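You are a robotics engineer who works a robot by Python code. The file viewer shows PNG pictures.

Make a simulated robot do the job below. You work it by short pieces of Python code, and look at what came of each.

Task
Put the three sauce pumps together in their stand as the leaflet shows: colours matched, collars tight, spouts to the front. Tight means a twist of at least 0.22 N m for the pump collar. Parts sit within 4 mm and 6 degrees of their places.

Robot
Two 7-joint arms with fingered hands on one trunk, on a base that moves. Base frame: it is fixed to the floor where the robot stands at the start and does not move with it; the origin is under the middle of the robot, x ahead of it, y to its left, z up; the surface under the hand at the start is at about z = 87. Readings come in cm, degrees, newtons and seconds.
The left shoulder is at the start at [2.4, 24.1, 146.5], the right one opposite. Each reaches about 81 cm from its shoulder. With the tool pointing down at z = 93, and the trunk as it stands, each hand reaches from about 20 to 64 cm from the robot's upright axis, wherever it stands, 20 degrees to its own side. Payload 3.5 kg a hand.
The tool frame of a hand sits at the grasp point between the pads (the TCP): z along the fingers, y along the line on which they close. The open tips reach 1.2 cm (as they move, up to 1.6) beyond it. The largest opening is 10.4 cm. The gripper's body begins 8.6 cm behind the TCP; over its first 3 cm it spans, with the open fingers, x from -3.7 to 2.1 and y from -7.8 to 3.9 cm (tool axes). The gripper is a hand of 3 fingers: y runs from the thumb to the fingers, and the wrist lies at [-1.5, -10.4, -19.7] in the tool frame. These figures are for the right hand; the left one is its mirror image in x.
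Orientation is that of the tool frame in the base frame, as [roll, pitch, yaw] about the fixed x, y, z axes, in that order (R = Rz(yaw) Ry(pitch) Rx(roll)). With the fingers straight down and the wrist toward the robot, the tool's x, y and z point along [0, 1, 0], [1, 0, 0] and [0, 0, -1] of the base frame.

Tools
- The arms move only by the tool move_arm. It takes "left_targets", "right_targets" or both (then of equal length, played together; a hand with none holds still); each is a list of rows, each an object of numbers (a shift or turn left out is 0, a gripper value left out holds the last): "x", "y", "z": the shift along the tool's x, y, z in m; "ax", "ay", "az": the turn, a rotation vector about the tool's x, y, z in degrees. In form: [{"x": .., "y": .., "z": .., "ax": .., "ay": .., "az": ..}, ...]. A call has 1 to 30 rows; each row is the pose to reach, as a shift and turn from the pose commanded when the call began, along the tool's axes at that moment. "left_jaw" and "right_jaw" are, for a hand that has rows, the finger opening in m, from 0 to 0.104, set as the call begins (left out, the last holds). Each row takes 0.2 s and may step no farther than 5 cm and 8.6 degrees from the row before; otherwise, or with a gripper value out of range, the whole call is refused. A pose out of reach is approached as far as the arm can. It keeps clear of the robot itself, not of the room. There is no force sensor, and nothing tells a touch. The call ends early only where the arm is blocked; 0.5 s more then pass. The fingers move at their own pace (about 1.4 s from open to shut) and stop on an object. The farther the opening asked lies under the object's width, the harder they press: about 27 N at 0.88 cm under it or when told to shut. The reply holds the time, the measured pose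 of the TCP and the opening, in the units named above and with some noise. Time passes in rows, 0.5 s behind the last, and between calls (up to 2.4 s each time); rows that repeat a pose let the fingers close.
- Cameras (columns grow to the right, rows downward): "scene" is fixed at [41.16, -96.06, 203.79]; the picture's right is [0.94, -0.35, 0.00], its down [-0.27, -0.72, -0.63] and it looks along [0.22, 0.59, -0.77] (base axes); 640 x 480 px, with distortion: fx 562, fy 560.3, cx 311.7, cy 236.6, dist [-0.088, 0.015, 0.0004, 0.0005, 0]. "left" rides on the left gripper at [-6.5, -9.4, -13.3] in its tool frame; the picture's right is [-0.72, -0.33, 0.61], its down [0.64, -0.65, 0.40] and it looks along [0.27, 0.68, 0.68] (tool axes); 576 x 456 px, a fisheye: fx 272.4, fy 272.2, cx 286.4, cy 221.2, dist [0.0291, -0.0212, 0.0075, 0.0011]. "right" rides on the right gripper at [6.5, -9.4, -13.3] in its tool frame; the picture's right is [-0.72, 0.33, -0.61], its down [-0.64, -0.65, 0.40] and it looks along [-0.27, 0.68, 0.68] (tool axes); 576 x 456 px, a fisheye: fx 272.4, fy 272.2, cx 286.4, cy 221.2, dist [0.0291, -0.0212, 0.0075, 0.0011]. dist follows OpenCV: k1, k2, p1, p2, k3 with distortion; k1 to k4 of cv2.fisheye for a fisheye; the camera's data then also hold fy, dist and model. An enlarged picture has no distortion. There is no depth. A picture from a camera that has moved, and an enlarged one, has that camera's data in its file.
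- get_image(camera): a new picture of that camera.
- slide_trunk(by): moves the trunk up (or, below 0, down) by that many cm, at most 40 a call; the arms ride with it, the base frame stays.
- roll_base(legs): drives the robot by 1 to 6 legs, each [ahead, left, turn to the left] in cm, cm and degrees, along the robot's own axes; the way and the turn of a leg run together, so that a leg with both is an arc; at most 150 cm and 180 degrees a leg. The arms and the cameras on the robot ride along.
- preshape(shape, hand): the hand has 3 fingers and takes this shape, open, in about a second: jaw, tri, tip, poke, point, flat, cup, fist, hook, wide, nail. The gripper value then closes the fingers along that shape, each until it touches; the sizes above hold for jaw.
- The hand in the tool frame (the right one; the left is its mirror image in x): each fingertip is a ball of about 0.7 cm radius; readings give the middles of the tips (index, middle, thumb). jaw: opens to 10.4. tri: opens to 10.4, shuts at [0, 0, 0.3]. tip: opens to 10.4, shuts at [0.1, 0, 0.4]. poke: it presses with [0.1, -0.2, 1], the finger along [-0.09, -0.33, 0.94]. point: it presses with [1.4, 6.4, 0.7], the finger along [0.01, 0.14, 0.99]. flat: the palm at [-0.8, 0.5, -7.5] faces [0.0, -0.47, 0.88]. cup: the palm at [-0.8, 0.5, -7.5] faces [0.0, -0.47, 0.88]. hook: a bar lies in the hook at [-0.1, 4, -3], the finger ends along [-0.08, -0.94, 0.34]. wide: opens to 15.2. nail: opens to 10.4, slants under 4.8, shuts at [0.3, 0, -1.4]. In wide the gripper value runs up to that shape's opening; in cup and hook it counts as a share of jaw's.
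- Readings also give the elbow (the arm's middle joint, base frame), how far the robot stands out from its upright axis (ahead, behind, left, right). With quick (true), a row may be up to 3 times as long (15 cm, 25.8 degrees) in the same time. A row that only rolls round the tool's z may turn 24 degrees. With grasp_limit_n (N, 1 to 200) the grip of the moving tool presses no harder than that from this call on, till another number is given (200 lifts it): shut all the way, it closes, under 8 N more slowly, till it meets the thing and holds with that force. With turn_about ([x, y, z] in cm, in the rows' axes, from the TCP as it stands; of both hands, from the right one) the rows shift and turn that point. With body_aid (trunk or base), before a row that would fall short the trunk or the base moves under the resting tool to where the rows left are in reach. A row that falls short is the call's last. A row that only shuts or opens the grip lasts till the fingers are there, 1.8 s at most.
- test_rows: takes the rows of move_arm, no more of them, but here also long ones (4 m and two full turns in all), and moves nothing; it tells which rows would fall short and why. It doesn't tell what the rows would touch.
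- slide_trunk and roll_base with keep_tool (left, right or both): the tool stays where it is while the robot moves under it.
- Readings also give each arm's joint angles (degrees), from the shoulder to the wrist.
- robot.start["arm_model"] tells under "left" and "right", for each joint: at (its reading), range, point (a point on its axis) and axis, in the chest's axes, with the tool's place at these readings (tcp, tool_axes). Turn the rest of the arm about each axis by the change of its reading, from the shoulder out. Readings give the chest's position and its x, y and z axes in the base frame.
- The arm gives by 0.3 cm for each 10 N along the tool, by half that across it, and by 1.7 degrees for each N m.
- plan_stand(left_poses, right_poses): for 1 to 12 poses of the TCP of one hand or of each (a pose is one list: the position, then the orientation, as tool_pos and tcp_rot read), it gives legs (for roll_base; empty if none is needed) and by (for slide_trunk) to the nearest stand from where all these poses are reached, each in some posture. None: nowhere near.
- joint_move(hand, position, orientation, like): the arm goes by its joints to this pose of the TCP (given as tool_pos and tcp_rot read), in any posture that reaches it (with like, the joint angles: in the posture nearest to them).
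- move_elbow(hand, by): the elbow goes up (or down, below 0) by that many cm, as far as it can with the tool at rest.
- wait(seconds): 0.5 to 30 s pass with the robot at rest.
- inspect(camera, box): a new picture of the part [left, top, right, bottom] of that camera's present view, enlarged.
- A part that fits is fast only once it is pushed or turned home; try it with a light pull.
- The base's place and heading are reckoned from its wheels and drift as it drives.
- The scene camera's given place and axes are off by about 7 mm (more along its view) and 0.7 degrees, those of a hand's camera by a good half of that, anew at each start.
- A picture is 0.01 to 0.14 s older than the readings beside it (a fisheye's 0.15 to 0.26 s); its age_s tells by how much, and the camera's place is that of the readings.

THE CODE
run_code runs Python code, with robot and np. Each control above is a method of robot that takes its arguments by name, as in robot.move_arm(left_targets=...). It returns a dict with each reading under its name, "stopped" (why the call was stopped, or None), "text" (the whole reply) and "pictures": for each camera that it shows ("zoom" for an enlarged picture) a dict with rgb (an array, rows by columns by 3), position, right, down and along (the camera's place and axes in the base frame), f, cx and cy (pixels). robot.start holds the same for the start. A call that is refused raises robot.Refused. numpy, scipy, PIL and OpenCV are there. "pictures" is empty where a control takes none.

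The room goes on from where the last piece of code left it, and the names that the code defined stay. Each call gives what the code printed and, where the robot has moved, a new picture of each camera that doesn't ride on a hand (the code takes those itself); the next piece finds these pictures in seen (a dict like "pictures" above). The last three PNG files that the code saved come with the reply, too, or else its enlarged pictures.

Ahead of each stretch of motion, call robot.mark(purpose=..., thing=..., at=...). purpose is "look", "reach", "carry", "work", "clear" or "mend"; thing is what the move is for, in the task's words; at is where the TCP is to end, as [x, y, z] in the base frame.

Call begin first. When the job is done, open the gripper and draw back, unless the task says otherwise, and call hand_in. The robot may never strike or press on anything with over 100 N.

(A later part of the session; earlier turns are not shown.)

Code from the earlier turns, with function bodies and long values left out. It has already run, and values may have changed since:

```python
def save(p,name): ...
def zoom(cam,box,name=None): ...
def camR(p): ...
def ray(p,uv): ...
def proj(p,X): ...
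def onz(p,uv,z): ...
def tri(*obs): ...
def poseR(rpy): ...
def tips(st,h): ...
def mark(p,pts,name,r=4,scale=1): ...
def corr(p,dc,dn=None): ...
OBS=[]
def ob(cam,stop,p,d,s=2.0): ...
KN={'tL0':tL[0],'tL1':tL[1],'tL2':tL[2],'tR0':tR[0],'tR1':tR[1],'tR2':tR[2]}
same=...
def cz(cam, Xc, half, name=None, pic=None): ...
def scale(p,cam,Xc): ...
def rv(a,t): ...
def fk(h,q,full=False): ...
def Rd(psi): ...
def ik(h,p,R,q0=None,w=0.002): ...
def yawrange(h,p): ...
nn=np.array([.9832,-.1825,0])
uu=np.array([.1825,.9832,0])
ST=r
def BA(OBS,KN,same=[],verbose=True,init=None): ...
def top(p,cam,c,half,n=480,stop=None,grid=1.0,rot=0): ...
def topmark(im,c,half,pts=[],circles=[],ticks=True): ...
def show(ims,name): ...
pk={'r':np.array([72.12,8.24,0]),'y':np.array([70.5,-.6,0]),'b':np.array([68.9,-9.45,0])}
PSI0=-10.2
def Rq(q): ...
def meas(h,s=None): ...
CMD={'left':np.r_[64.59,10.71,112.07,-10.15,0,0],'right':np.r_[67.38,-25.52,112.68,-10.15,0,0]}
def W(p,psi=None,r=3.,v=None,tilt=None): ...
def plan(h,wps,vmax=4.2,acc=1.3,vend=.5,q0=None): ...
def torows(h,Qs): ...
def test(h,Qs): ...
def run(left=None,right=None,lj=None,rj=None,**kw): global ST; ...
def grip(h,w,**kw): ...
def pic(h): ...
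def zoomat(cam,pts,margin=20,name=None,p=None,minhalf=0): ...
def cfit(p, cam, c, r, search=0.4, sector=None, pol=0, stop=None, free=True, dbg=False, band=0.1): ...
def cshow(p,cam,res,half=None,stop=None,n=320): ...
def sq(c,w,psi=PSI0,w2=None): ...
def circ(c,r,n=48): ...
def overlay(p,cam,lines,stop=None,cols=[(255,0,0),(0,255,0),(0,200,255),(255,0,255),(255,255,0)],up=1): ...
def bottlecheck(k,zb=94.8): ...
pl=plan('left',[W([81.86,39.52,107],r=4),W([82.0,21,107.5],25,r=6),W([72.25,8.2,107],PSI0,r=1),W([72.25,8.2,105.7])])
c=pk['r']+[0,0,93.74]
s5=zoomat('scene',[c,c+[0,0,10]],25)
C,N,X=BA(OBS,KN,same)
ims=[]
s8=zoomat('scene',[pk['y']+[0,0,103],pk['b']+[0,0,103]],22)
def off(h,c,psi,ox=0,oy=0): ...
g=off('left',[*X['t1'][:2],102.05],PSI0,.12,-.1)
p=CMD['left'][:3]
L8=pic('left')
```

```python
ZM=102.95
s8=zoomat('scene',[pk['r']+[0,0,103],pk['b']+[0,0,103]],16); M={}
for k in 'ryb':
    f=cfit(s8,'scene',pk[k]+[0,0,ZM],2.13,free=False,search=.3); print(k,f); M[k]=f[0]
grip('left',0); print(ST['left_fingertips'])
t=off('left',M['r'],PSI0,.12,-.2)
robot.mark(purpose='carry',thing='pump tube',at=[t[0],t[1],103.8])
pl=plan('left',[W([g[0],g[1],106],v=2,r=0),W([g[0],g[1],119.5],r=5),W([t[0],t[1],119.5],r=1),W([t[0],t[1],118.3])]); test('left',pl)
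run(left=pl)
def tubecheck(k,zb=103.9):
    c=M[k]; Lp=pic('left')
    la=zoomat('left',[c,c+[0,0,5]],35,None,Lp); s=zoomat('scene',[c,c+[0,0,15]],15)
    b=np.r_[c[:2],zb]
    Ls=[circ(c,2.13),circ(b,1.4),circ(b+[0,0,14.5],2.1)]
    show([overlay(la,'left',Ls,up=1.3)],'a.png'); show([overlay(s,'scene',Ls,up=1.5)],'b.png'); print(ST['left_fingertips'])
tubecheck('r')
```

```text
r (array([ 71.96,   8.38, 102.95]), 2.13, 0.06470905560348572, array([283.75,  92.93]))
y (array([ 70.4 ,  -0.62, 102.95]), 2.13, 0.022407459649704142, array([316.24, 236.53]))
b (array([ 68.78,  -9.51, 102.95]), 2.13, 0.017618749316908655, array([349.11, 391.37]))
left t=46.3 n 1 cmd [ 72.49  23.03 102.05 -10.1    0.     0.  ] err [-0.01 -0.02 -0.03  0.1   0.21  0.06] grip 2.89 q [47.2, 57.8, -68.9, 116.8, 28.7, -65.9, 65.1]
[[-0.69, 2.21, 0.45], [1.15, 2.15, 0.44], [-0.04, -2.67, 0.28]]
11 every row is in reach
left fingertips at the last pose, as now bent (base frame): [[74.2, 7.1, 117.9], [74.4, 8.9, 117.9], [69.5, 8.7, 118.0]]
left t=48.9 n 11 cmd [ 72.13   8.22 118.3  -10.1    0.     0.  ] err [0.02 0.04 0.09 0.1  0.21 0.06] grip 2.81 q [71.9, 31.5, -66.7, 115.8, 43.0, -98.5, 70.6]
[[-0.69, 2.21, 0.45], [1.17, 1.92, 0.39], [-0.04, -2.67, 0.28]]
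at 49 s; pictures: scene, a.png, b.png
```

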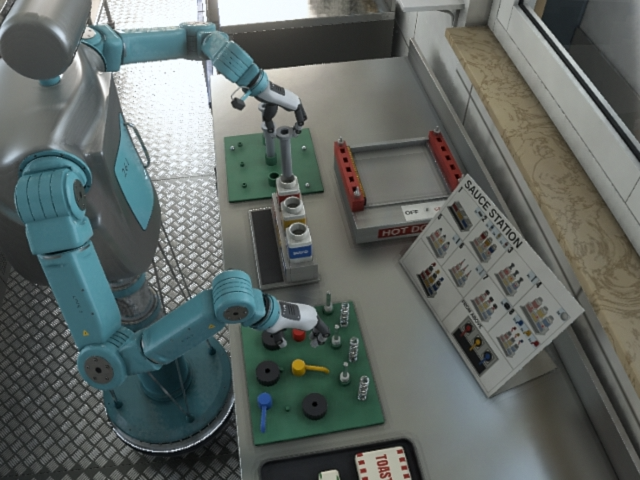

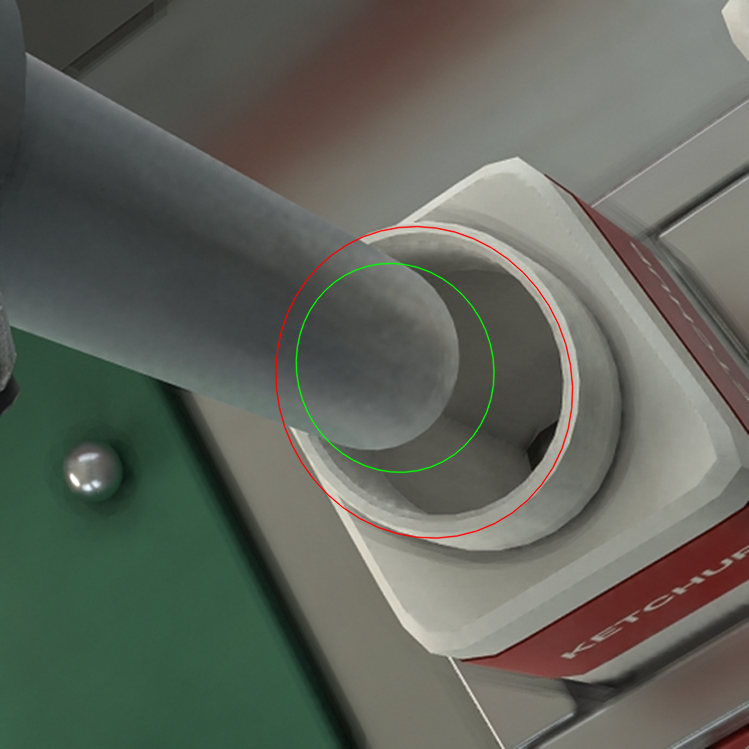

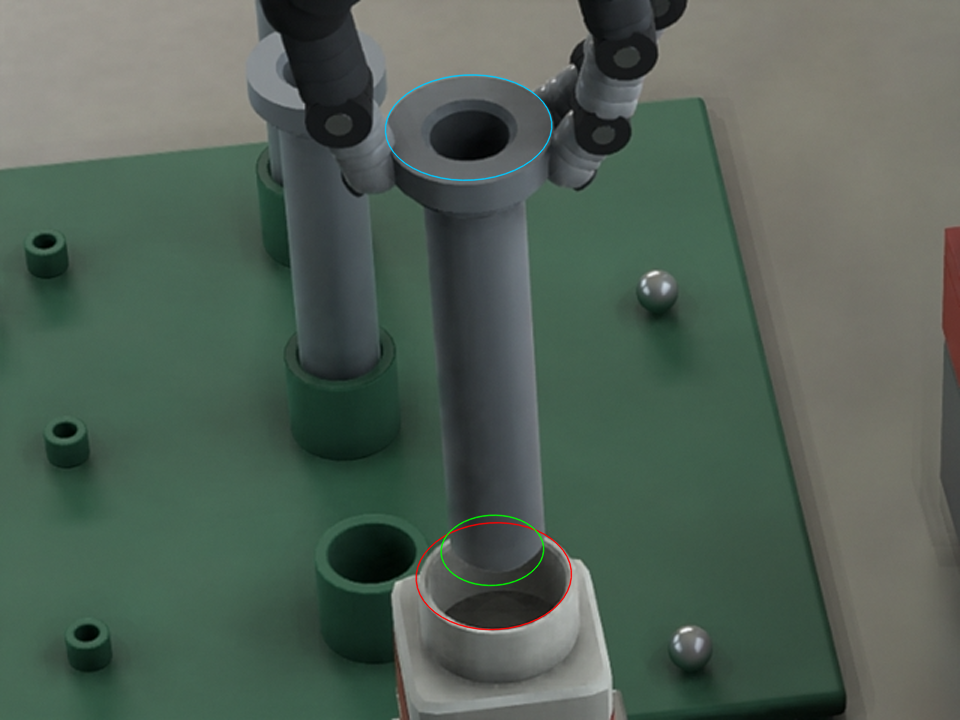

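```python
M['r']=np.array([72.02,8.24,ZM]); p=CMD['left'][:3]+[0,-.15,0]
run(left=plan('left',[W([p[0],p[1]-.05,116.5],v=1,r=.3),W([p[0]+.03,p[1]+.02,105.6],v=3,r=0),W([p[0]+.03,p[1]+.02,103.75],v=.7)]))
def seatcheck(k,z=103.9):
    c=M[k]; Lp=pic('left'); la=zoomat('left',[c,c+[0,0,1]],70,None,Lp); s=zoomat('scene',[c],22)
    Ls=[circ(c,2.13),circ(np.r_[c[:2],z],2.1)]
    show([overlay(la,'left',Ls),overlay(s,'scene',Ls)],'a.png')
seatcheck('r')
```

```text
left t=51.3 n 10 cmd [ 72.16   8.09 103.75 -10.1    0.     0.  ] err [ 0.04 -0.13  0.34  0.2   0.13 -0.43] grip 2.83 q [58.3, 31.9, -77.1, 108.5, 25.8, -82.3, 74.2]
at 51 s; pictures: scene, a.png
```

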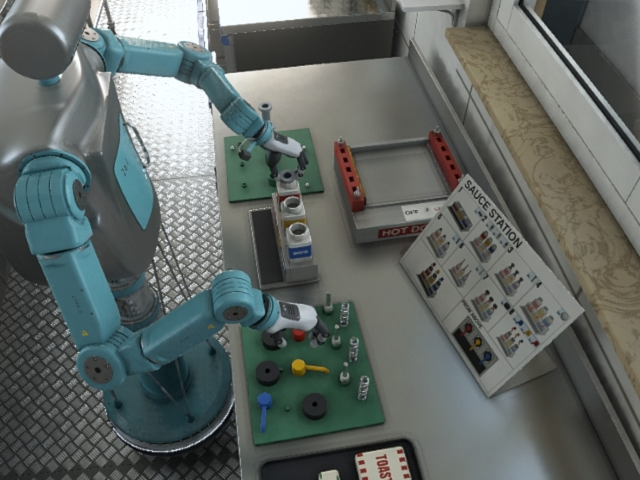

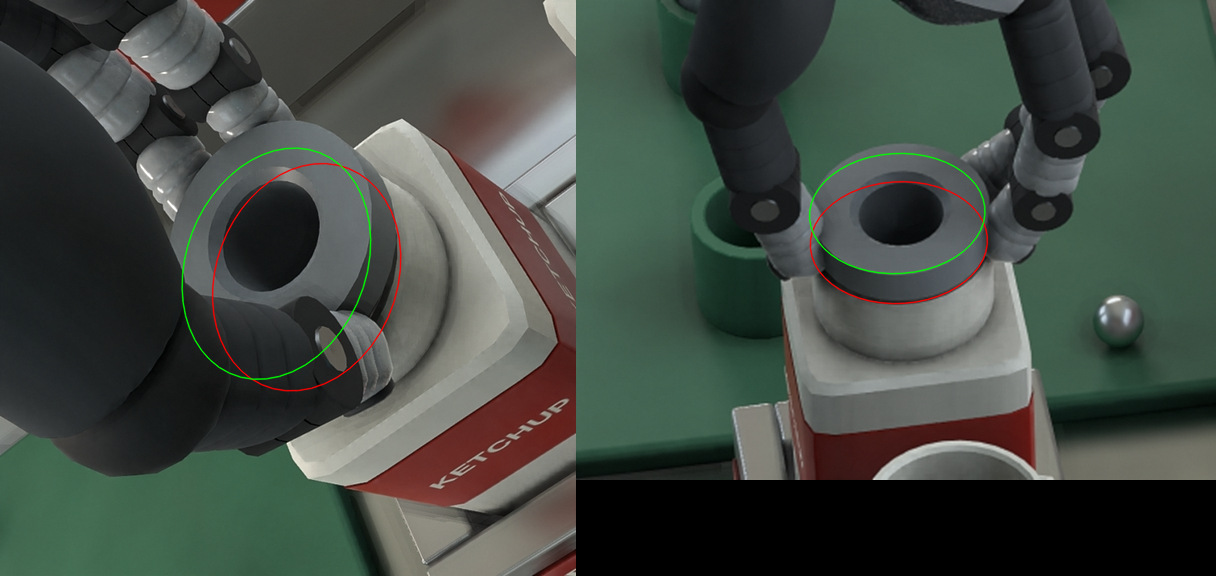

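```python
Lp=pic('left'); c=M['r']
la=zoomat('left',[c+[-1,-1.5,.3]],40,'a.png',Lp); s=zoomat('scene',[c],12,'b.png'); s=zoomat('scene',[X['t2']-[0,0,1]],12,'c.png'); print(ST['left_fingertips'])
```

```text
[[-0.66, 2.08, 0.43], [1.23, 1.79, 0.21], [-0.2, -2.68, 0.31]]
at 51 s; pictures: a.png, b.png, c.png
```

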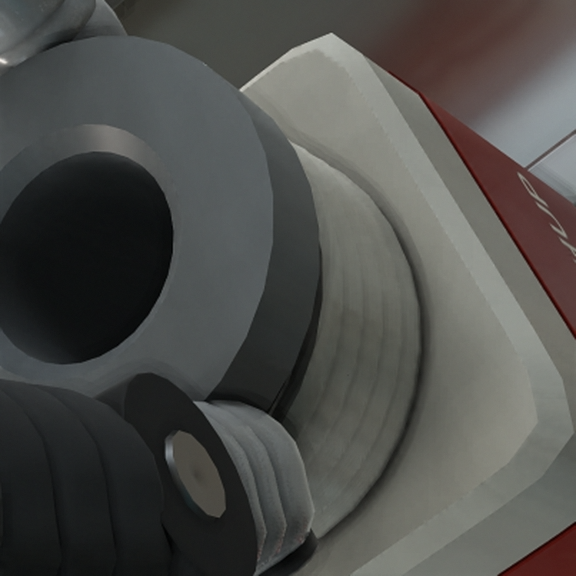

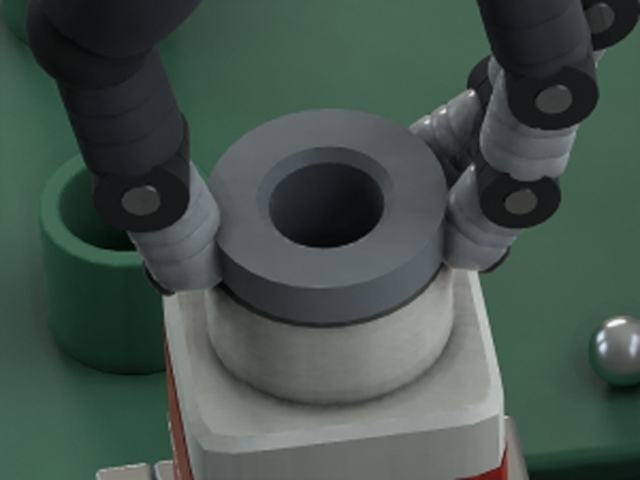

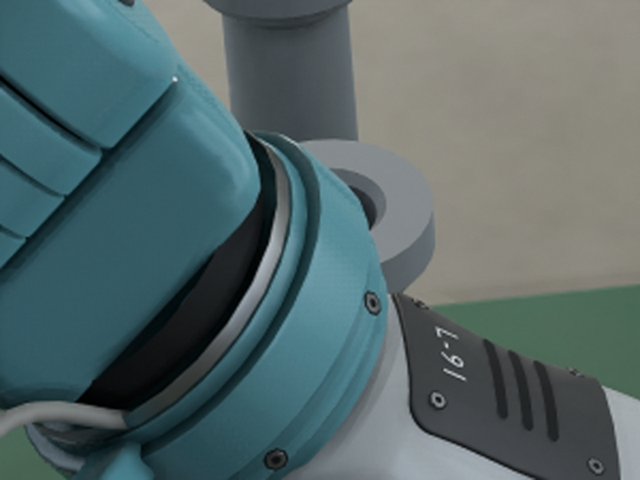

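```python
robot.mark(purpose='clear',thing='pump tube',at=[72.1,8.1,108])
grip('left',7.0)
seatcheck('r')
g=off('left',[*X['t2'][:2],102.2],PSI0,.2,-.15)
robot.mark(purpose='reach',thing='pump tube',at=g.tolist())
p=CMD['left'][:3]
run(left=plan('left',[W([p[0],p[1],107.5],r=2.5),W([g[0],g[1],107],r=2.5),W(g)]))
s=zoomat('scene',[M['r']],12,'b.png'); f=cfit(s,'scene',np.r_[M['r'][:2],103.9],2.1,free=False,search=.4); print(f)
```

```text
left t=52.8 n 1 cmd [ 72.16   8.09 103.75 -10.1    0.     0.  ] err [ 0.03 -0.01  0.    0.1   0.21  0.06] grip 6.83 q [58.0, 32.0, -77.2, 108.3, 25.9, -82.0, 74.2]
left t=55.5 n 10 cmd [ 74.4   32.21 102.2  -10.1    0.     0.  ] err [ 0.12 -0.06 -0.12  0.1   0.1  -0.02] grip 6.84 q [51.3, 70.7, -73.8, 111.4, 37.7, -49.7, 57.5]
(array([ 71.96,   8.07, 103.9 ]), 2.1, 0.0227759757809447, array([320.04, 209.39]))
at 56 s; pictures: scene, a.png, b.png
```

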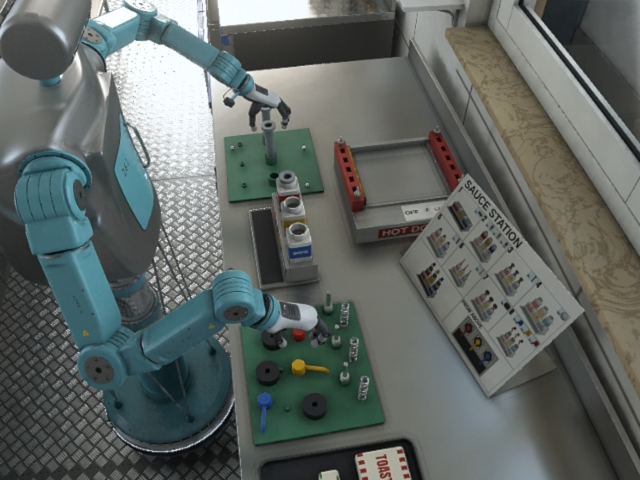

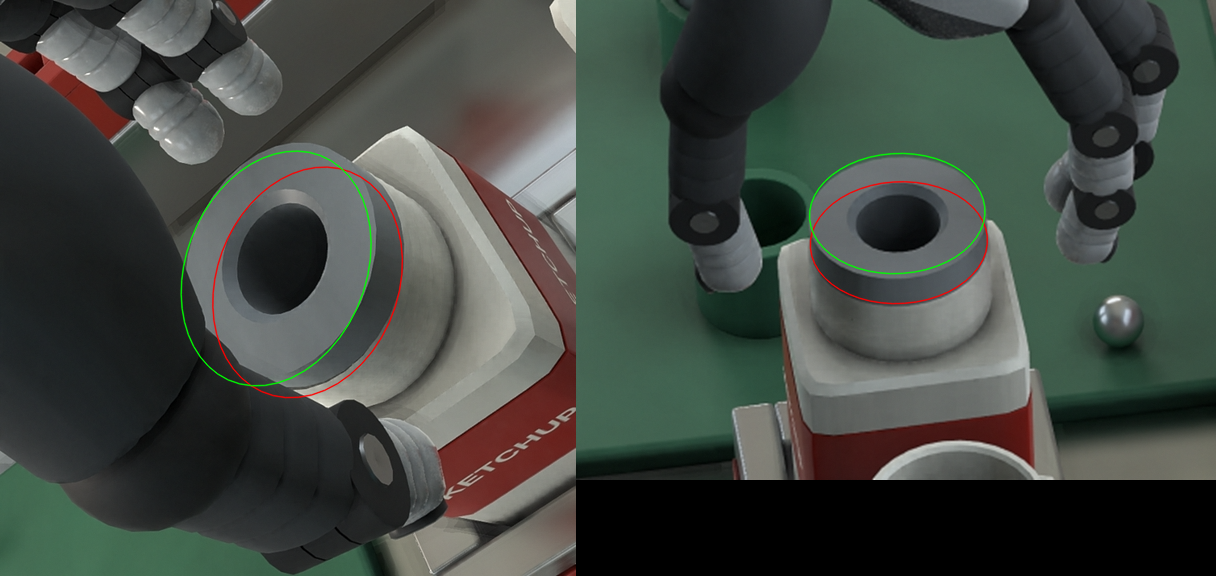

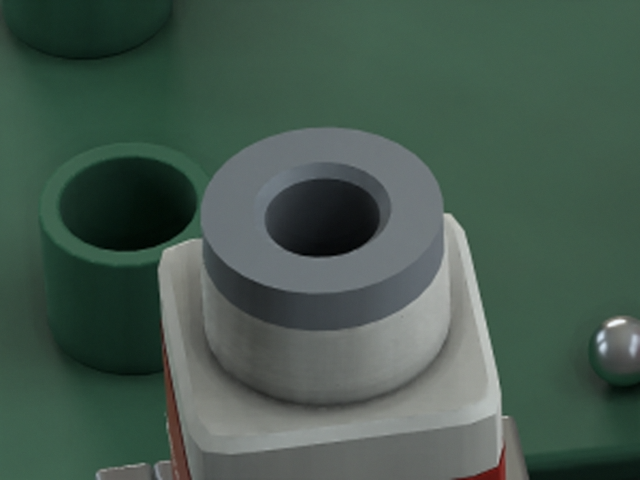

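```python
grip('left',0); print(ST['left_fingertips'])
t=off('left',M['y'],PSI0,.2,-.2)
robot.mark(purpose='carry',thing='pump tube',at=[t[0],t[1],104.2])
pl=plan('left',[W([g[0],g[1],106],v=2,r=0),W([g[0],g[1],120.3],r=6),W([t[0],t[1],120.3],r=1.5),W([t[0],t[1],118.3])]); test('left',pl)
run(left=pl)
def tubecheck(k,zb=104.1):
    c=M[k]; Lp=pic('left')
    la=zoomat('left',[c,c+[0,0,5]],35,None,Lp); s=zoomat('scene',[c,c+[0,0,15]],15)
    b=np.r_[c[:2],zb]
    Ls=[circ(c,2.13),circ(b,1.3),circ(b+[0,0,14.3],2.1)]
    show([overlay(la,'left',Ls),overlay(s,'scene',Ls,up=1.2)],'a.png'); print(ST['left_fingertips'])
tubecheck('y')
```

```text
left t=57.8 n 1 cmd [ 74.4   32.21 102.2  -10.1    0.     0.  ] err [ 0.11 -0.1  -0.11  0.2   0.21  0.06] grip 3.13 q [51.4, 70.7, -73.8, 111.5, 37.8, -49.8, 57.5]
[[-0.63, 2.13, 0.42], [1.09, 2.34, 0.47], [-0.09, -2.44, 0.28]]
16 every row is in reach
left fingertips at the last pose, as now bent (base frame): [[72.6, -1.8, 117.9], [73.2, -0.2, 117.9], [68.2, -0.5, 118.0]]
left t=61.4 n 16 cmd [ 70.57  -0.85 118.3  -10.1    0.     0.  ] err [ 0.16 -0.21  0.11  0.2   0.31  0.05] grip 2.98 q [78.4, 15.6, -74.8, 104.6, 42.8, -99.2, 78.4]
[[-0.6, 1.96, 0.42], [1.14, 2.38, 0.49], [0.07, -2.38, 0.29]]
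at 61 s; pictures: scene, a.png
```

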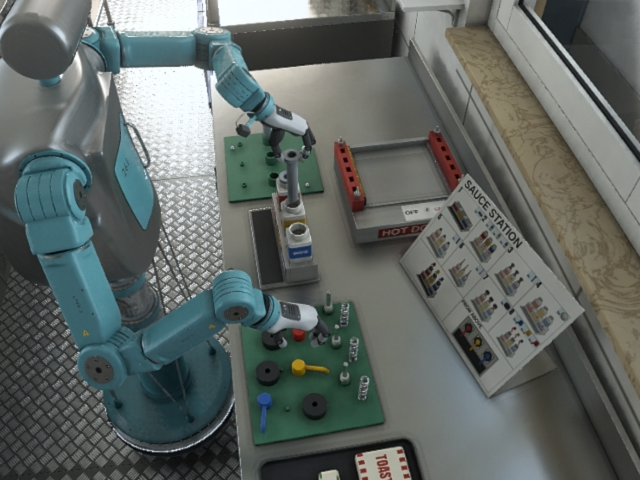

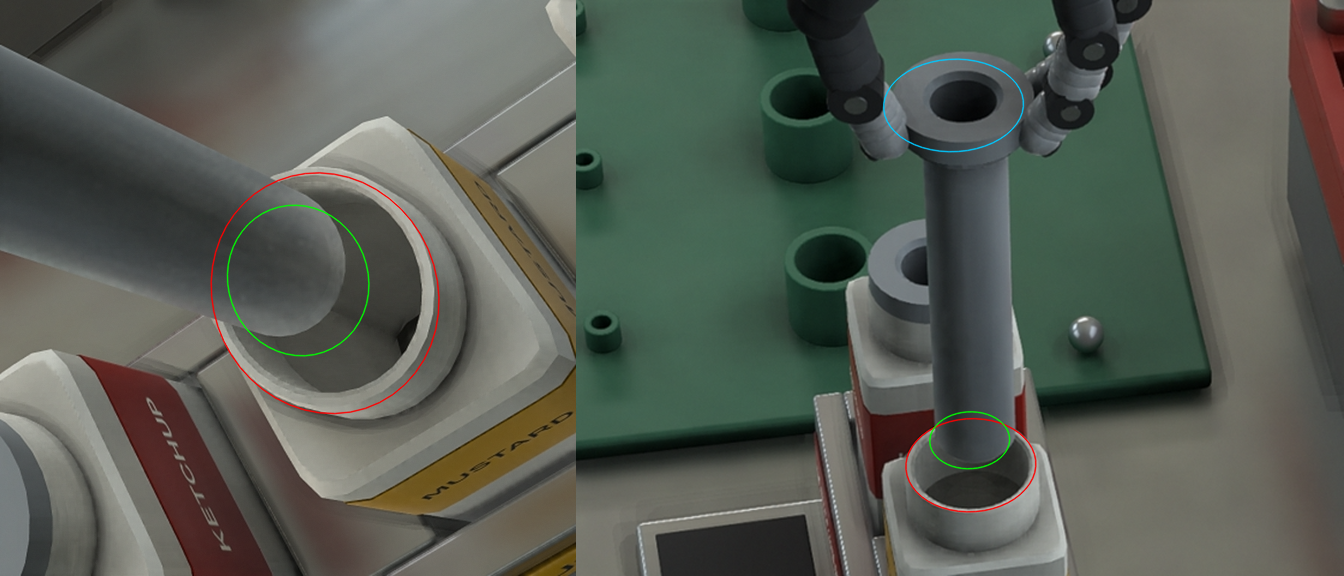

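```python
p=CMD['left'][:3]+[-.2,.05,0]
run(left=plan('left',[W([p[0],p[1],116.5],v=1,r=.3),W([p[0]-.1,p[1]+.1,105.8],v=3,r=0),W([p[0]-.1,p[1]+.1,104.05],v=.7)]))
seatcheck('y',103.85)
```

```text
left t=63.6 n 9 cmd [ 70.27  -0.7  104.05 -10.1    0.     0.  ] err [ 0.11 -0.14  0.23  0.3  -0.   -0.  ] grip 2.99 q [65.7, 16.9, -86.0, 99.4, 28.1, -85.2, 83.2]
at 64 s; pictures: scene, a.png
```

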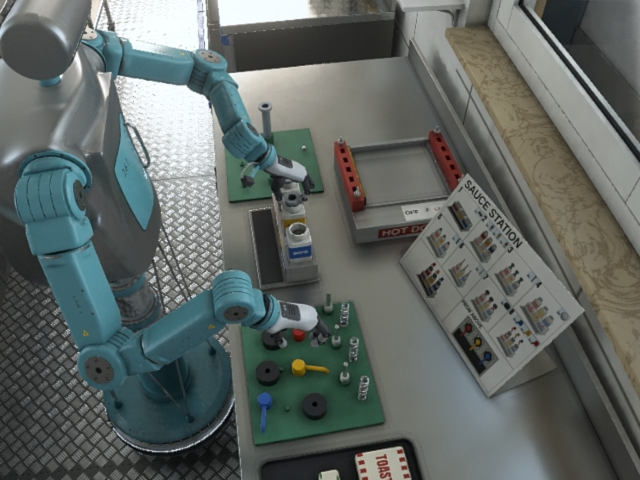

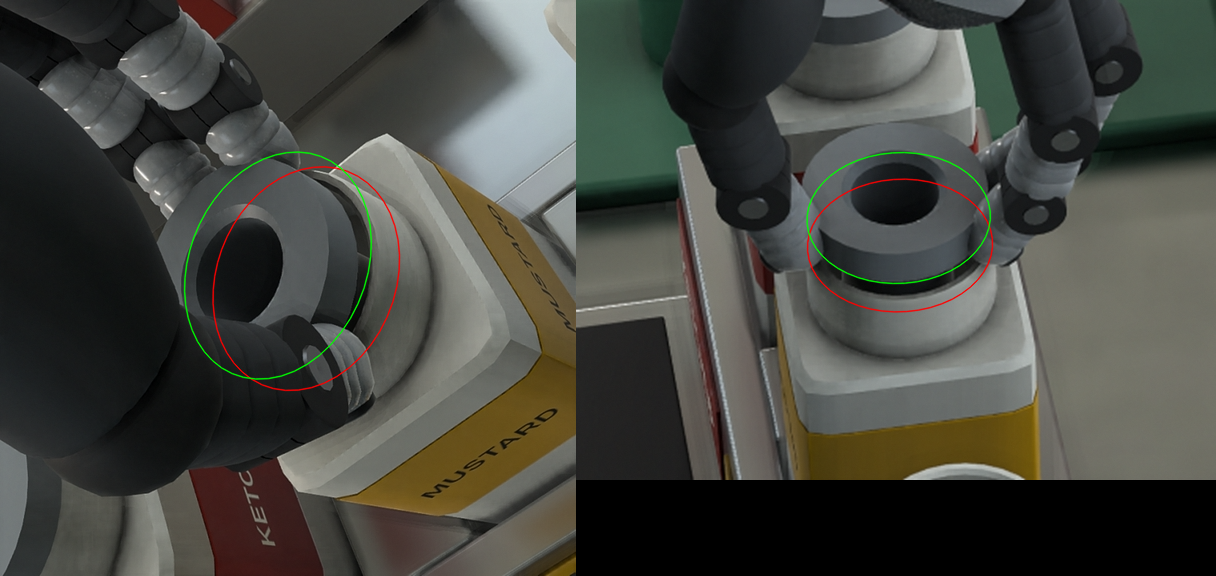

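```python
p=CMD['left'][:3]-.4*uu
run(left=plan('left',[W(p,v=.5)]))
robot.mark(purpose='clear',thing='pump tube',at=[p[0],p[1],108])
grip('left',7.0); seatcheck('y',103.85)
```

```text
left t=64.2 n 1 cmd [ 70.19  -1.09 104.05 -10.1    0.     0.  ] err [ 0.05  0.01  0.14  0.3  -0.   -0.  ] grip 2.99 q [65.6, 16.2, -86.0, 98.8, 28.0, -85.4, 83.3]
left t=65.7 n 1 cmd [ 70.19  -1.09 104.05 -10.1    0.     0.  ] err [ 0.1  -0.05 -0.1   0.2   0.1  -0.02] grip 6.87 q [65.6, 16.1, -86.1, 98.7, 28.0, -85.3, 83.3]
at 66 s; pictures: scene, a.png
```

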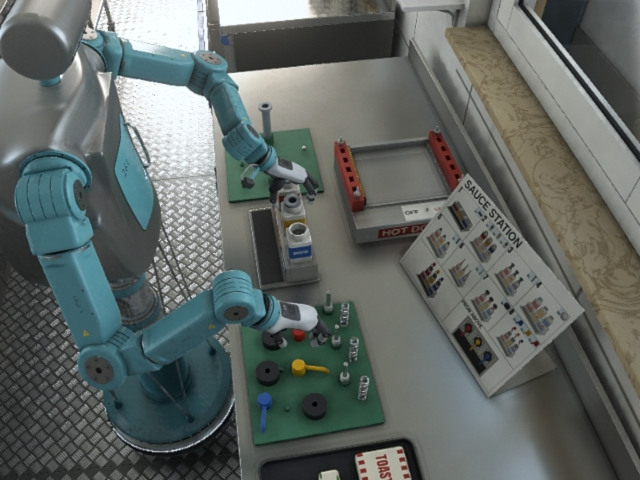

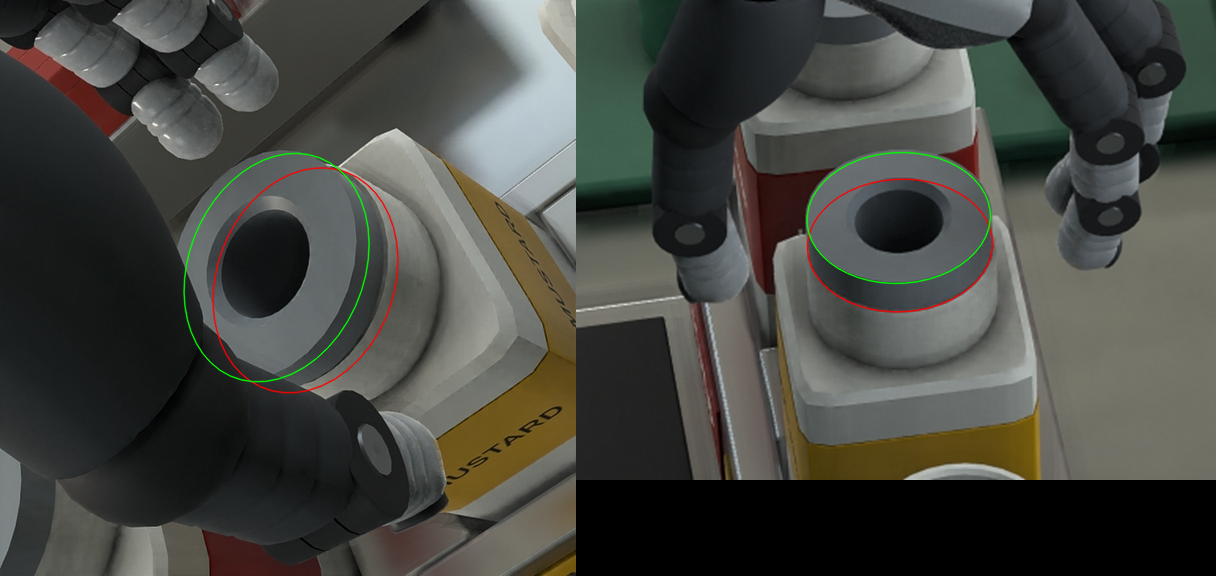

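```python
g=off('left',[*X['t3'][:2],102.15],PSI0,.05,-.1)
robot.mark(purpose='reach',thing='pump tube',at=g.tolist())
p=CMD['left'][:3]
run(left=plan('left',[W([p[0],p[1],107.8],r=2.5),W([g[0],g[1],107.5],r=3),W(g)]))
L9=pic('left'); l=zoomat('left',[X['t3']],70,None,L9); f=cfit(l,'left',X['t3'],2.1,sector=(-150,30)); print(f,Rq(meas('left')).T@(f[0]-meas('left')[:3]))
grip('left',0,grasp_limit_n=12); print(ST['left_fingertips'])
t=off('left',M['b'],PSI0,.1,-.1)
robot.mark(purpose='carry',thing='pump tube',at=[t[0],t[1],104.2])
pl=plan('left',[W([g[0],g[1],106],v=2,r=0),W([g[0],g[1],120],r=8),W([t[0],t[1],120],r=1.5),W([t[0],t[1],118.1])]); r=test('left',pl)
if 'every row' in r['text']:
    run(left=pl); tubecheck('b')
```

```text
left t=69.1 n 15 cmd [ 76.26  41.65 102.15 -10.1    0.     0.  ] err [-0.15 -0.    0.    0.2   0.    0.  ] grip 6.92 q [56.5, 78.8, -80.5, 100.0, 53.5, -34.5, 39.9]
(array([ 76.2 ,  41.83, 102.19]), np.float64(2.1200565837877727), 0.004435748679564977, array([282.44, 273.03])) [ 0.19  0.06 -0.04]
left t=71.0 n 1 cmd [ 76.26  41.65 102.15 -10.1    0.     0.  ] err [-0.15 -0.    0.01  0.2   0.1  -0.02] grip 3.7 q [56.5, 78.8, -80.5, 100.1, 53.4, -34.5, 40.0]
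[[-0.69, 2.31, 0.43], [1.05, 2.29, 0.26], [0.05, -2.67, 0.25]]
20 every row is in reach
left fingertips at the last pose, as now bent (base frame): [[71.1, -10.6, 117.7], [71.4, -8.9, 117.8], [66.3, -9.2, 117.8]]
left t=75.4 n 20 cmd [ 68.86  -9.62 118.1  -10.1    0.     0.  ] err [ 0.01 -0.08  0.03  0.2   0.2  -0.03] grip 3.32 q [84.3, 0.1, -81.9, 89.6, 45.3, -95.7, 84.0]
[[-0.69, 2.31, 0.43], [1.09, 2.27, 0.35], [0.06, -2.67, 0.31]]
at 75 s; pictures: scene, a.png
```

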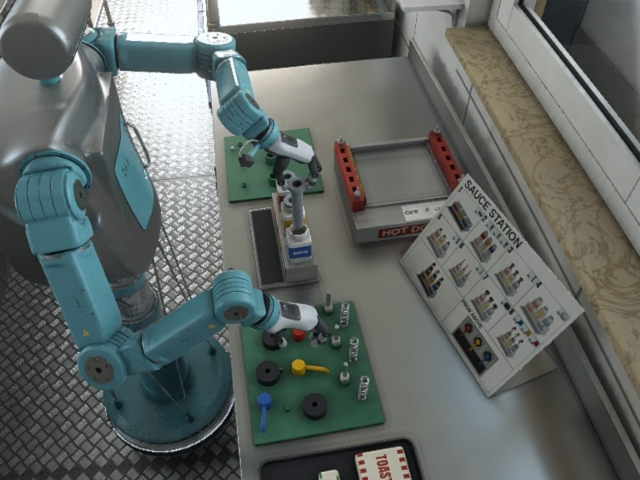

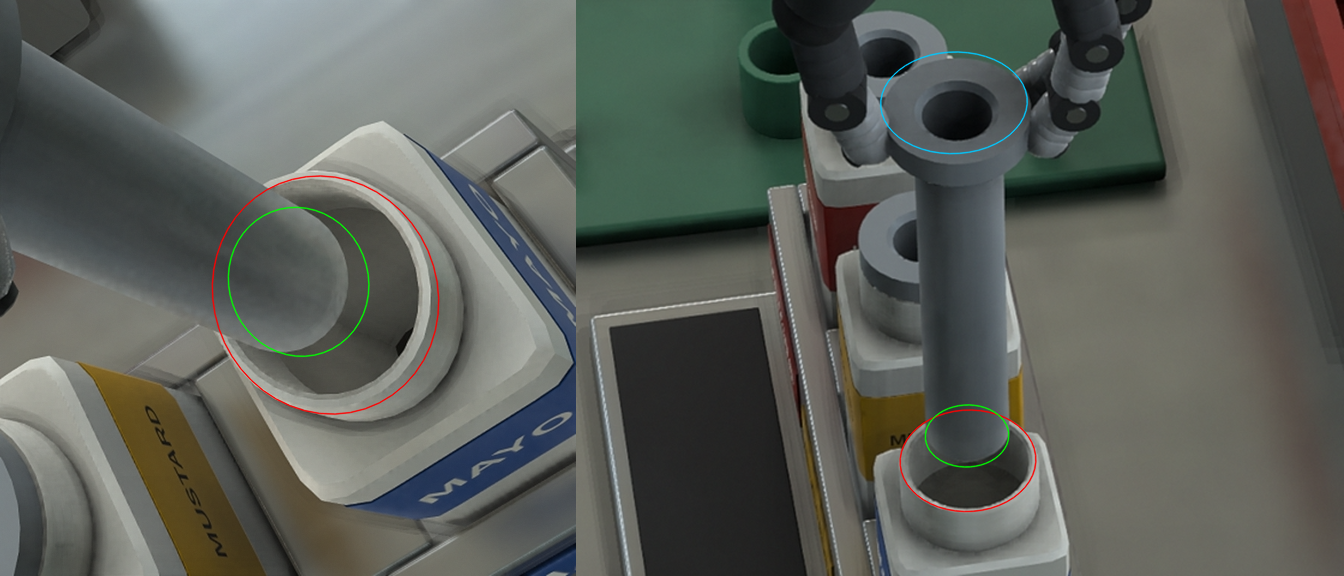

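```python
p=CMD['left'][:3].copy()
run(left=plan('left',[W([p[0],p[1]-.05,116.5],v=1,r=.3),W([p[0]-.05,p[1]+.05,105.8],v=3,r=0),W([p[0]-.05,p[1]+.05,104.15],v=.7)]))
robot.mark(purpose='clear',thing='pump tube',at=[p[0],p[1],108])
grip('left',6.5); seatcheck('b',103.85)
```

```text
left t=77.6 n 9 cmd [ 68.81  -9.57 104.15 -10.1    0.     0.  ] err [ 0.15  0.05 -0.06  0.2   0.1  -0.02] grip 3.28 q [71.6, 0.0, -93.2, 83.0, 33.3, -82.6, 89.0]
left t=79.0 n 1 cmd [ 68.81  -9.57 104.15 -10.1    0.     0.  ] err [ 0.15  0.05 -0.06  0.2   0.1  -0.02] grip 6.6 q [71.6, 0.0, -93.2, 83.0, 33.2, -82.6, 89.0]
at 79 s; pictures: scene, a.png
```

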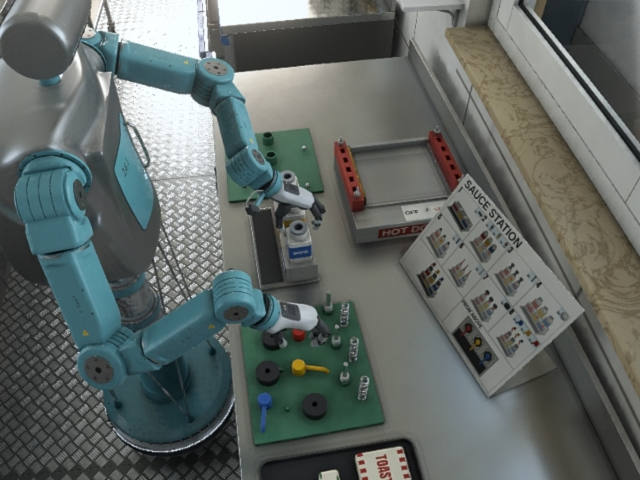

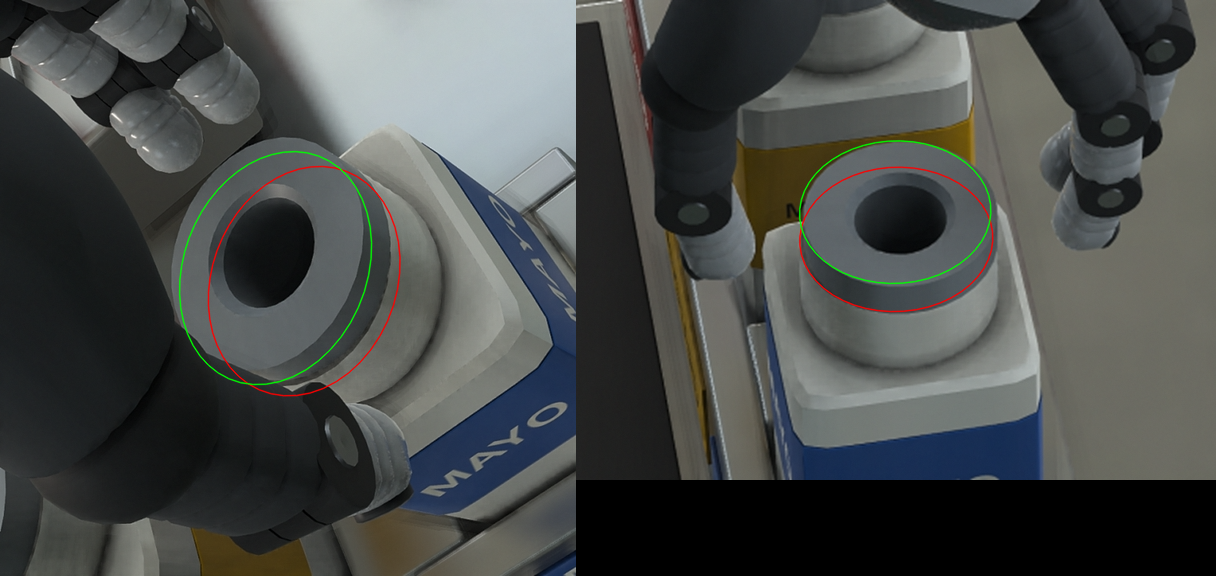

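```python
L10=pic('left'); l=zoomat('left',[M['b']+[0,0,.9]],70,None,L10); f=cfit(l,'left',M['b']+[0,0,.9],2.1,sector=(-150,40),search=.45); print(f)
ob('left','L10',l,dict(Fb=f[3]),2)
s=zoomat('scene',[M['b']],14); f=cfit(s,'scene',M['b']+[0,0,.9],2.1,search=.4); print(f); ob('scene','S0',s,dict(Fb=f[3]),1.5)
print(tri((corr(OBS[-1][2],C['scene']),OBS[-1][4]),(corr(OBS[-2][2],C['left']),OBS[-2][4])))
g=off('left',[*X['b1'][:2],88.9],-42,.2,-.1)
p=CMD['left'][:3]
pl=plan('left',[W([p[0],p[1],108],r=2.5),W([g[0],g[1],107],-42,r=5),W([g[0],g[1],90.5],r=0),W(g,v=.8)]); r=test('left',pl)
test('left',[[85.7,34.2,100,-10,0,0],[85.7,34.2,88.9,-10,0,0]]); test('left',[[64.6,42.2,100,-45,0,0],[64.6,42.2,88.9,-45,0,0]])
robot.mark(purpose='reach',thing='valve ball',at=g.tolist())
if 'every row' in r['text']:
    run(left=pl,lj=3.2)
    Lp=pic('left'); save(Lp,'left.png'); l=zoomat('left',[X['b1']],55,'a.png',Lp); s=zoomat('scene',[X['b1']+[0,0,1]],20,'b.png'); print(ST['left_fingertips'],proj(corr(l,C['left']),X['b1']))
```

```text
(array([ 69.14,  -9.54, 103.85]), np.float64(2.1386206078468284), 0.004804045659841716, array([276.31, 251.62]))
(array([ 68.86,  -9.6 , 103.85]), np.float64(2.126953316883346), 0.004555003605987817, array([325.03, 203.94]))
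(array([ 68.87,  -9.68, 104.06]), array([0.1, 0.1]))
16 every row is in reach
left fingertips at the last pose, as now bent (base frame): [[83.5, 14.7, 88.5], [84.5, 15.9, 88.5], [77.9, 20.5, 88.6]]
2 every row is in reach
left fingertips at the last pose, as now bent (base frame): [[89.5, 33.0, 88.5], [89.7, 34.5, 88.5], [81.7, 34.9, 88.6]]
2 every row is in reach
left fingertips at the last pose, as now bent (base frame): [[66.9, 39.0, 88.5], [68.1, 40.1, 88.5], [61.7, 45.1, 88.6]]
left t=82.6 n 16 cmd [ 80.92  17.77  88.9  -42.     0.     0.  ] err [ 0.16  0.06  0.23  0.4   0.01 -0.14] grip 3.29 q [61.8, 35.5, -98.0, 64.7, 70.9, -20.2, 8.2]
[[-0.62, 2.22, 0.4], [1.07, 2.33, 0.4], [-0.04, -2.43, 0.2]] [281.72 269.84]
at 83 s; pictures: scene, left.png, a.png, b.png
```

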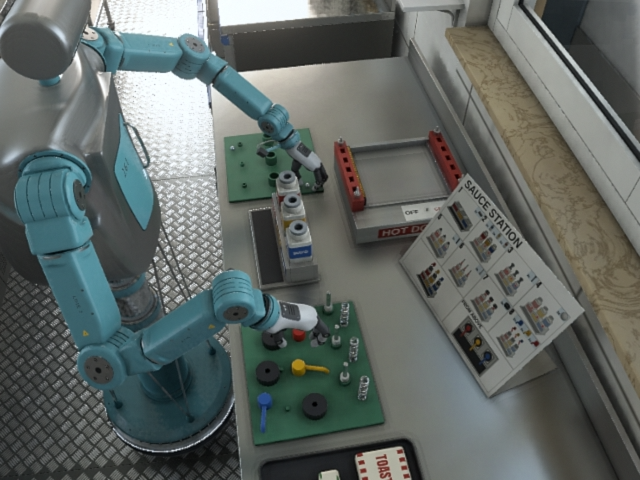

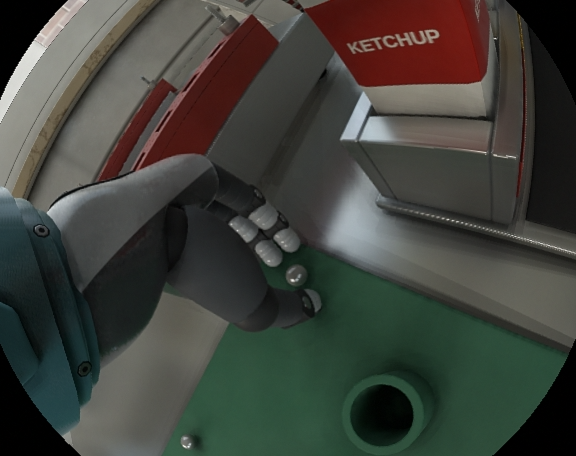

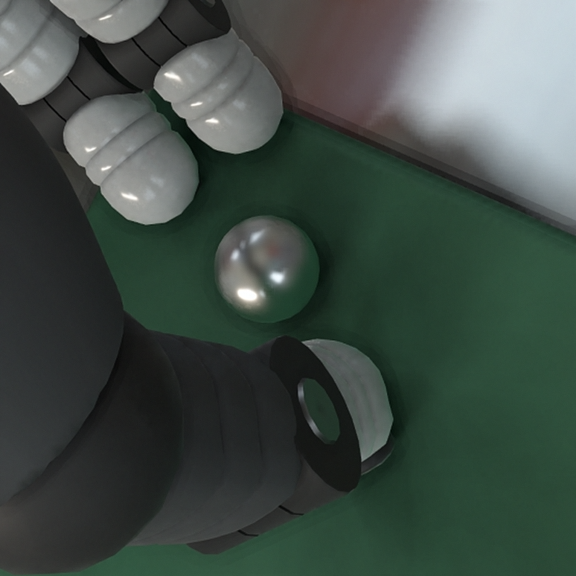

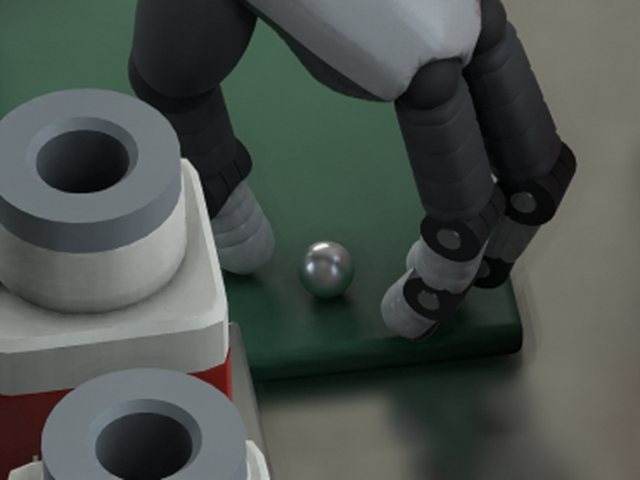

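```python
def intool(h,P): m=meas(h); return Rq(m).T@(np.array(P)-m[:3])
bb=onz(corr(l,C['left']),(267,268),88.47); print(bb,intool('left',bb))
CMD0=CMD['left'].copy()
run(left=np.array([CMD0+[0,0,.1,0,0,0]]*2),lj=0,grasp_limit_n=8); grip('left',0); print(ST['left_fingertips'])
l=zoomat('left',[X['b1']],55,'a.png'); s=zoomat('scene',[X['b1']+[0,0,1]],20,'b.png')
```

```text
[81.23 18.02 88.47] [ 0.24 -0.01  0.66]
left t=83.5 n 2 cmd [ 80.92  17.77  89.   -42.     0.     0.  ] err [ 0.16 -0.03  0.21  0.4  -0.27 -0.16] grip 1.74 q [61.8, 35.5, -97.9, 64.8, 70.7, -20.1, 8.4]
left t=84.4 n 1 cmd [ 80.92  17.77  89.   -42.     0.     0.  ] err [ 0.16 -0.02  0.21  0.3  -0.   -0.  ] grip 0.72 q [61.8, 35.5, -98.0, 64.8, 70.8, -20.3, 8.4]
[[-0.67, 0.77, 0.47], [1.1, 0.63, 0.31], [-0.07, -1.35, 0.17]]
at 84 s; pictures: scene, a.png, b.png
```

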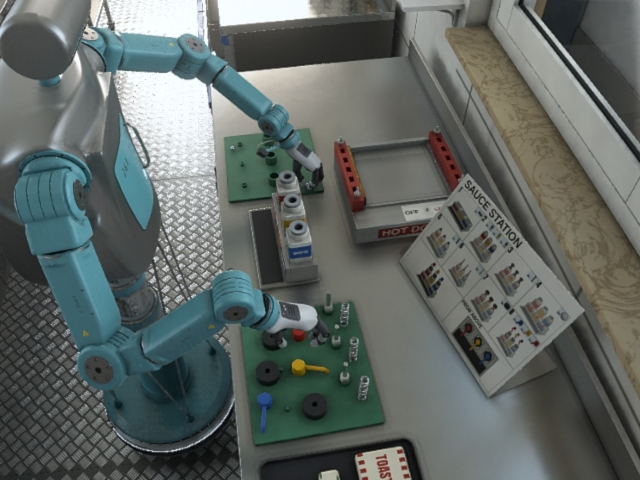

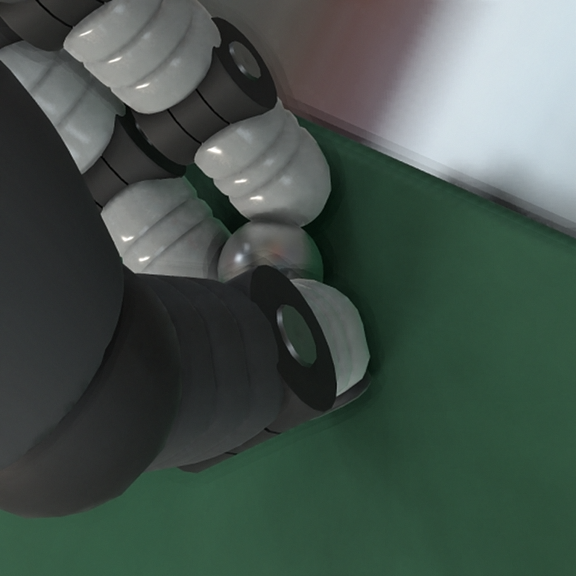

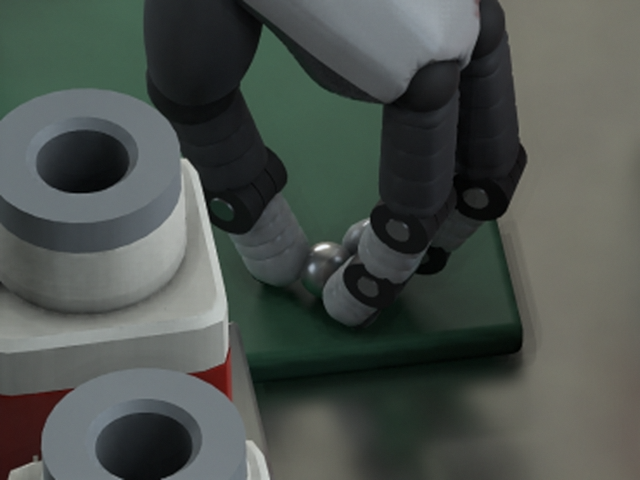

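```python
robot.mark(purpose='carry',thing='valve ball',at=[72.1,8.1,105.4])
p=CMD['left'][:3]
run(left=plan('left',[W([p[0],p[1],90.8],v=.8)])); print(ST['left_fingertips'])
l=zoomat('left',[X['b1']+[0,0,1.7]],55,'a.png'); s=zoomat('scene',[X['b1']+[0,0,1]],20,'b.png')
```

```text
left t=85.4 n 3 cmd [ 80.92  17.77  90.8  -42.     0.     0.  ] err [ 0.06  0.03  0.02  0.4   0.01 -0.14] grip 0.52 q [63.1, 37.5, -97.2, 68.8, 67.7, -22.7, 11.7]
[[-0.72, 0.8, 0.42], [1.22, 0.6, 0.39], [-0.04, -1.4, 0.34]]
at 85 s; pictures: scene, a.png, b.png
```

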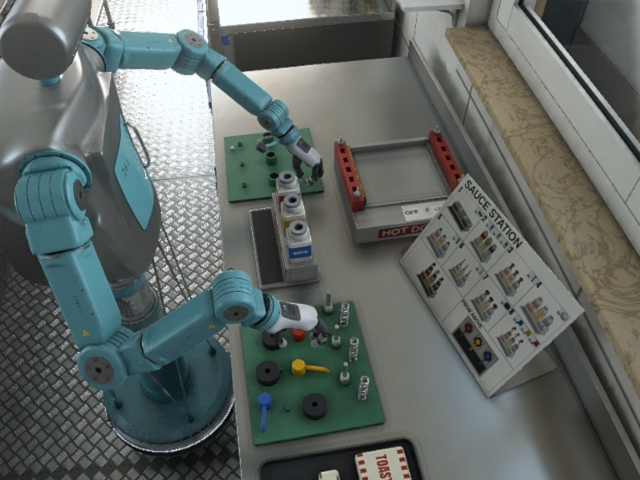

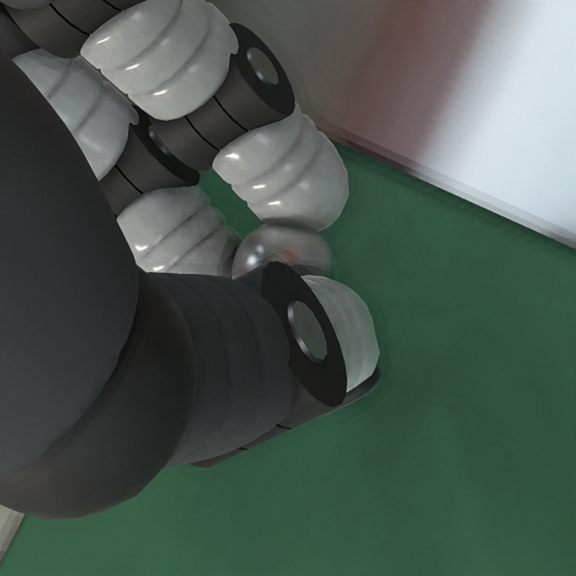

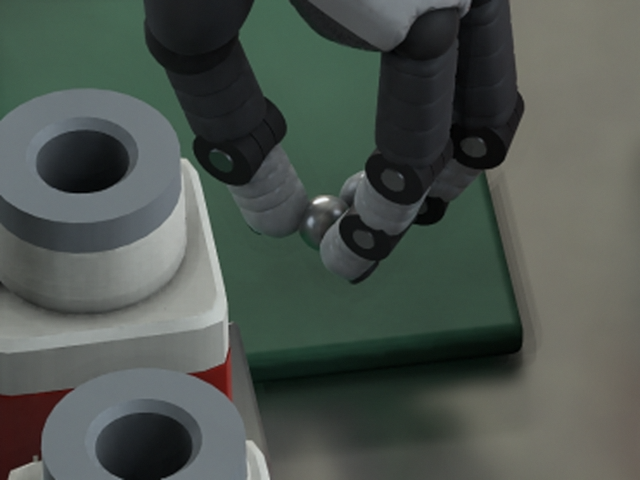

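```python
ZF=103.92
FL={'r':np.array([72.05,8.1,ZF]),'y':np.array([70.5,-.66,ZF]),'b':np.array([68.95,-9.6,ZF])}
t=off('left',[*FL['r'][:2],105.6],-30,.2,-.1); p=CMD['left'][:3]
run(left=plan('left',[W([p[0],p[1],108],r=4),W([t[0],t[1],107.5],-30,r=1.5),W(t)]))
def ballcheck(k):
    c=FL[k]; Lp=pic('left'); la=zoomat('left',[c+[0,0,.5]],60,None,Lp); s=zoomat('scene',[c+[0,0,1]],20)
    m=meas('left'); b=m[:3]+Rq(m)@[.2,-.1,.7]; print('ball',b,'flange',c,ST['left_fingertips'])
    Ls=[circ(c,2.1),circ(c,1.2),np.array([c,c+[0,0,1.0]])]
    show([overlay(la,'left',Ls),overlay(s,'scene',Ls)],'a.png')
ballcheck('r')
```

```text
left t=87.9 n 10 cmd [ 72.04   7.88 105.6  -30.     0.     0.  ] err [ 0.05 -0.09 -0.05 -0.1  -0.09  0.05] grip 0.56 q [74.5, 38.6, -93.5, 109.9, 39.1, -61.4, 64.1]
ball [ 72.1    8.01 104.85] flange [ 72.05   8.1  103.92] [[-0.6, 0.78, 0.37], [1.13, 0.63, 0.37], [-0.04, -1.4, 0.34]]
at 88 s; pictures: scene, a.png
```

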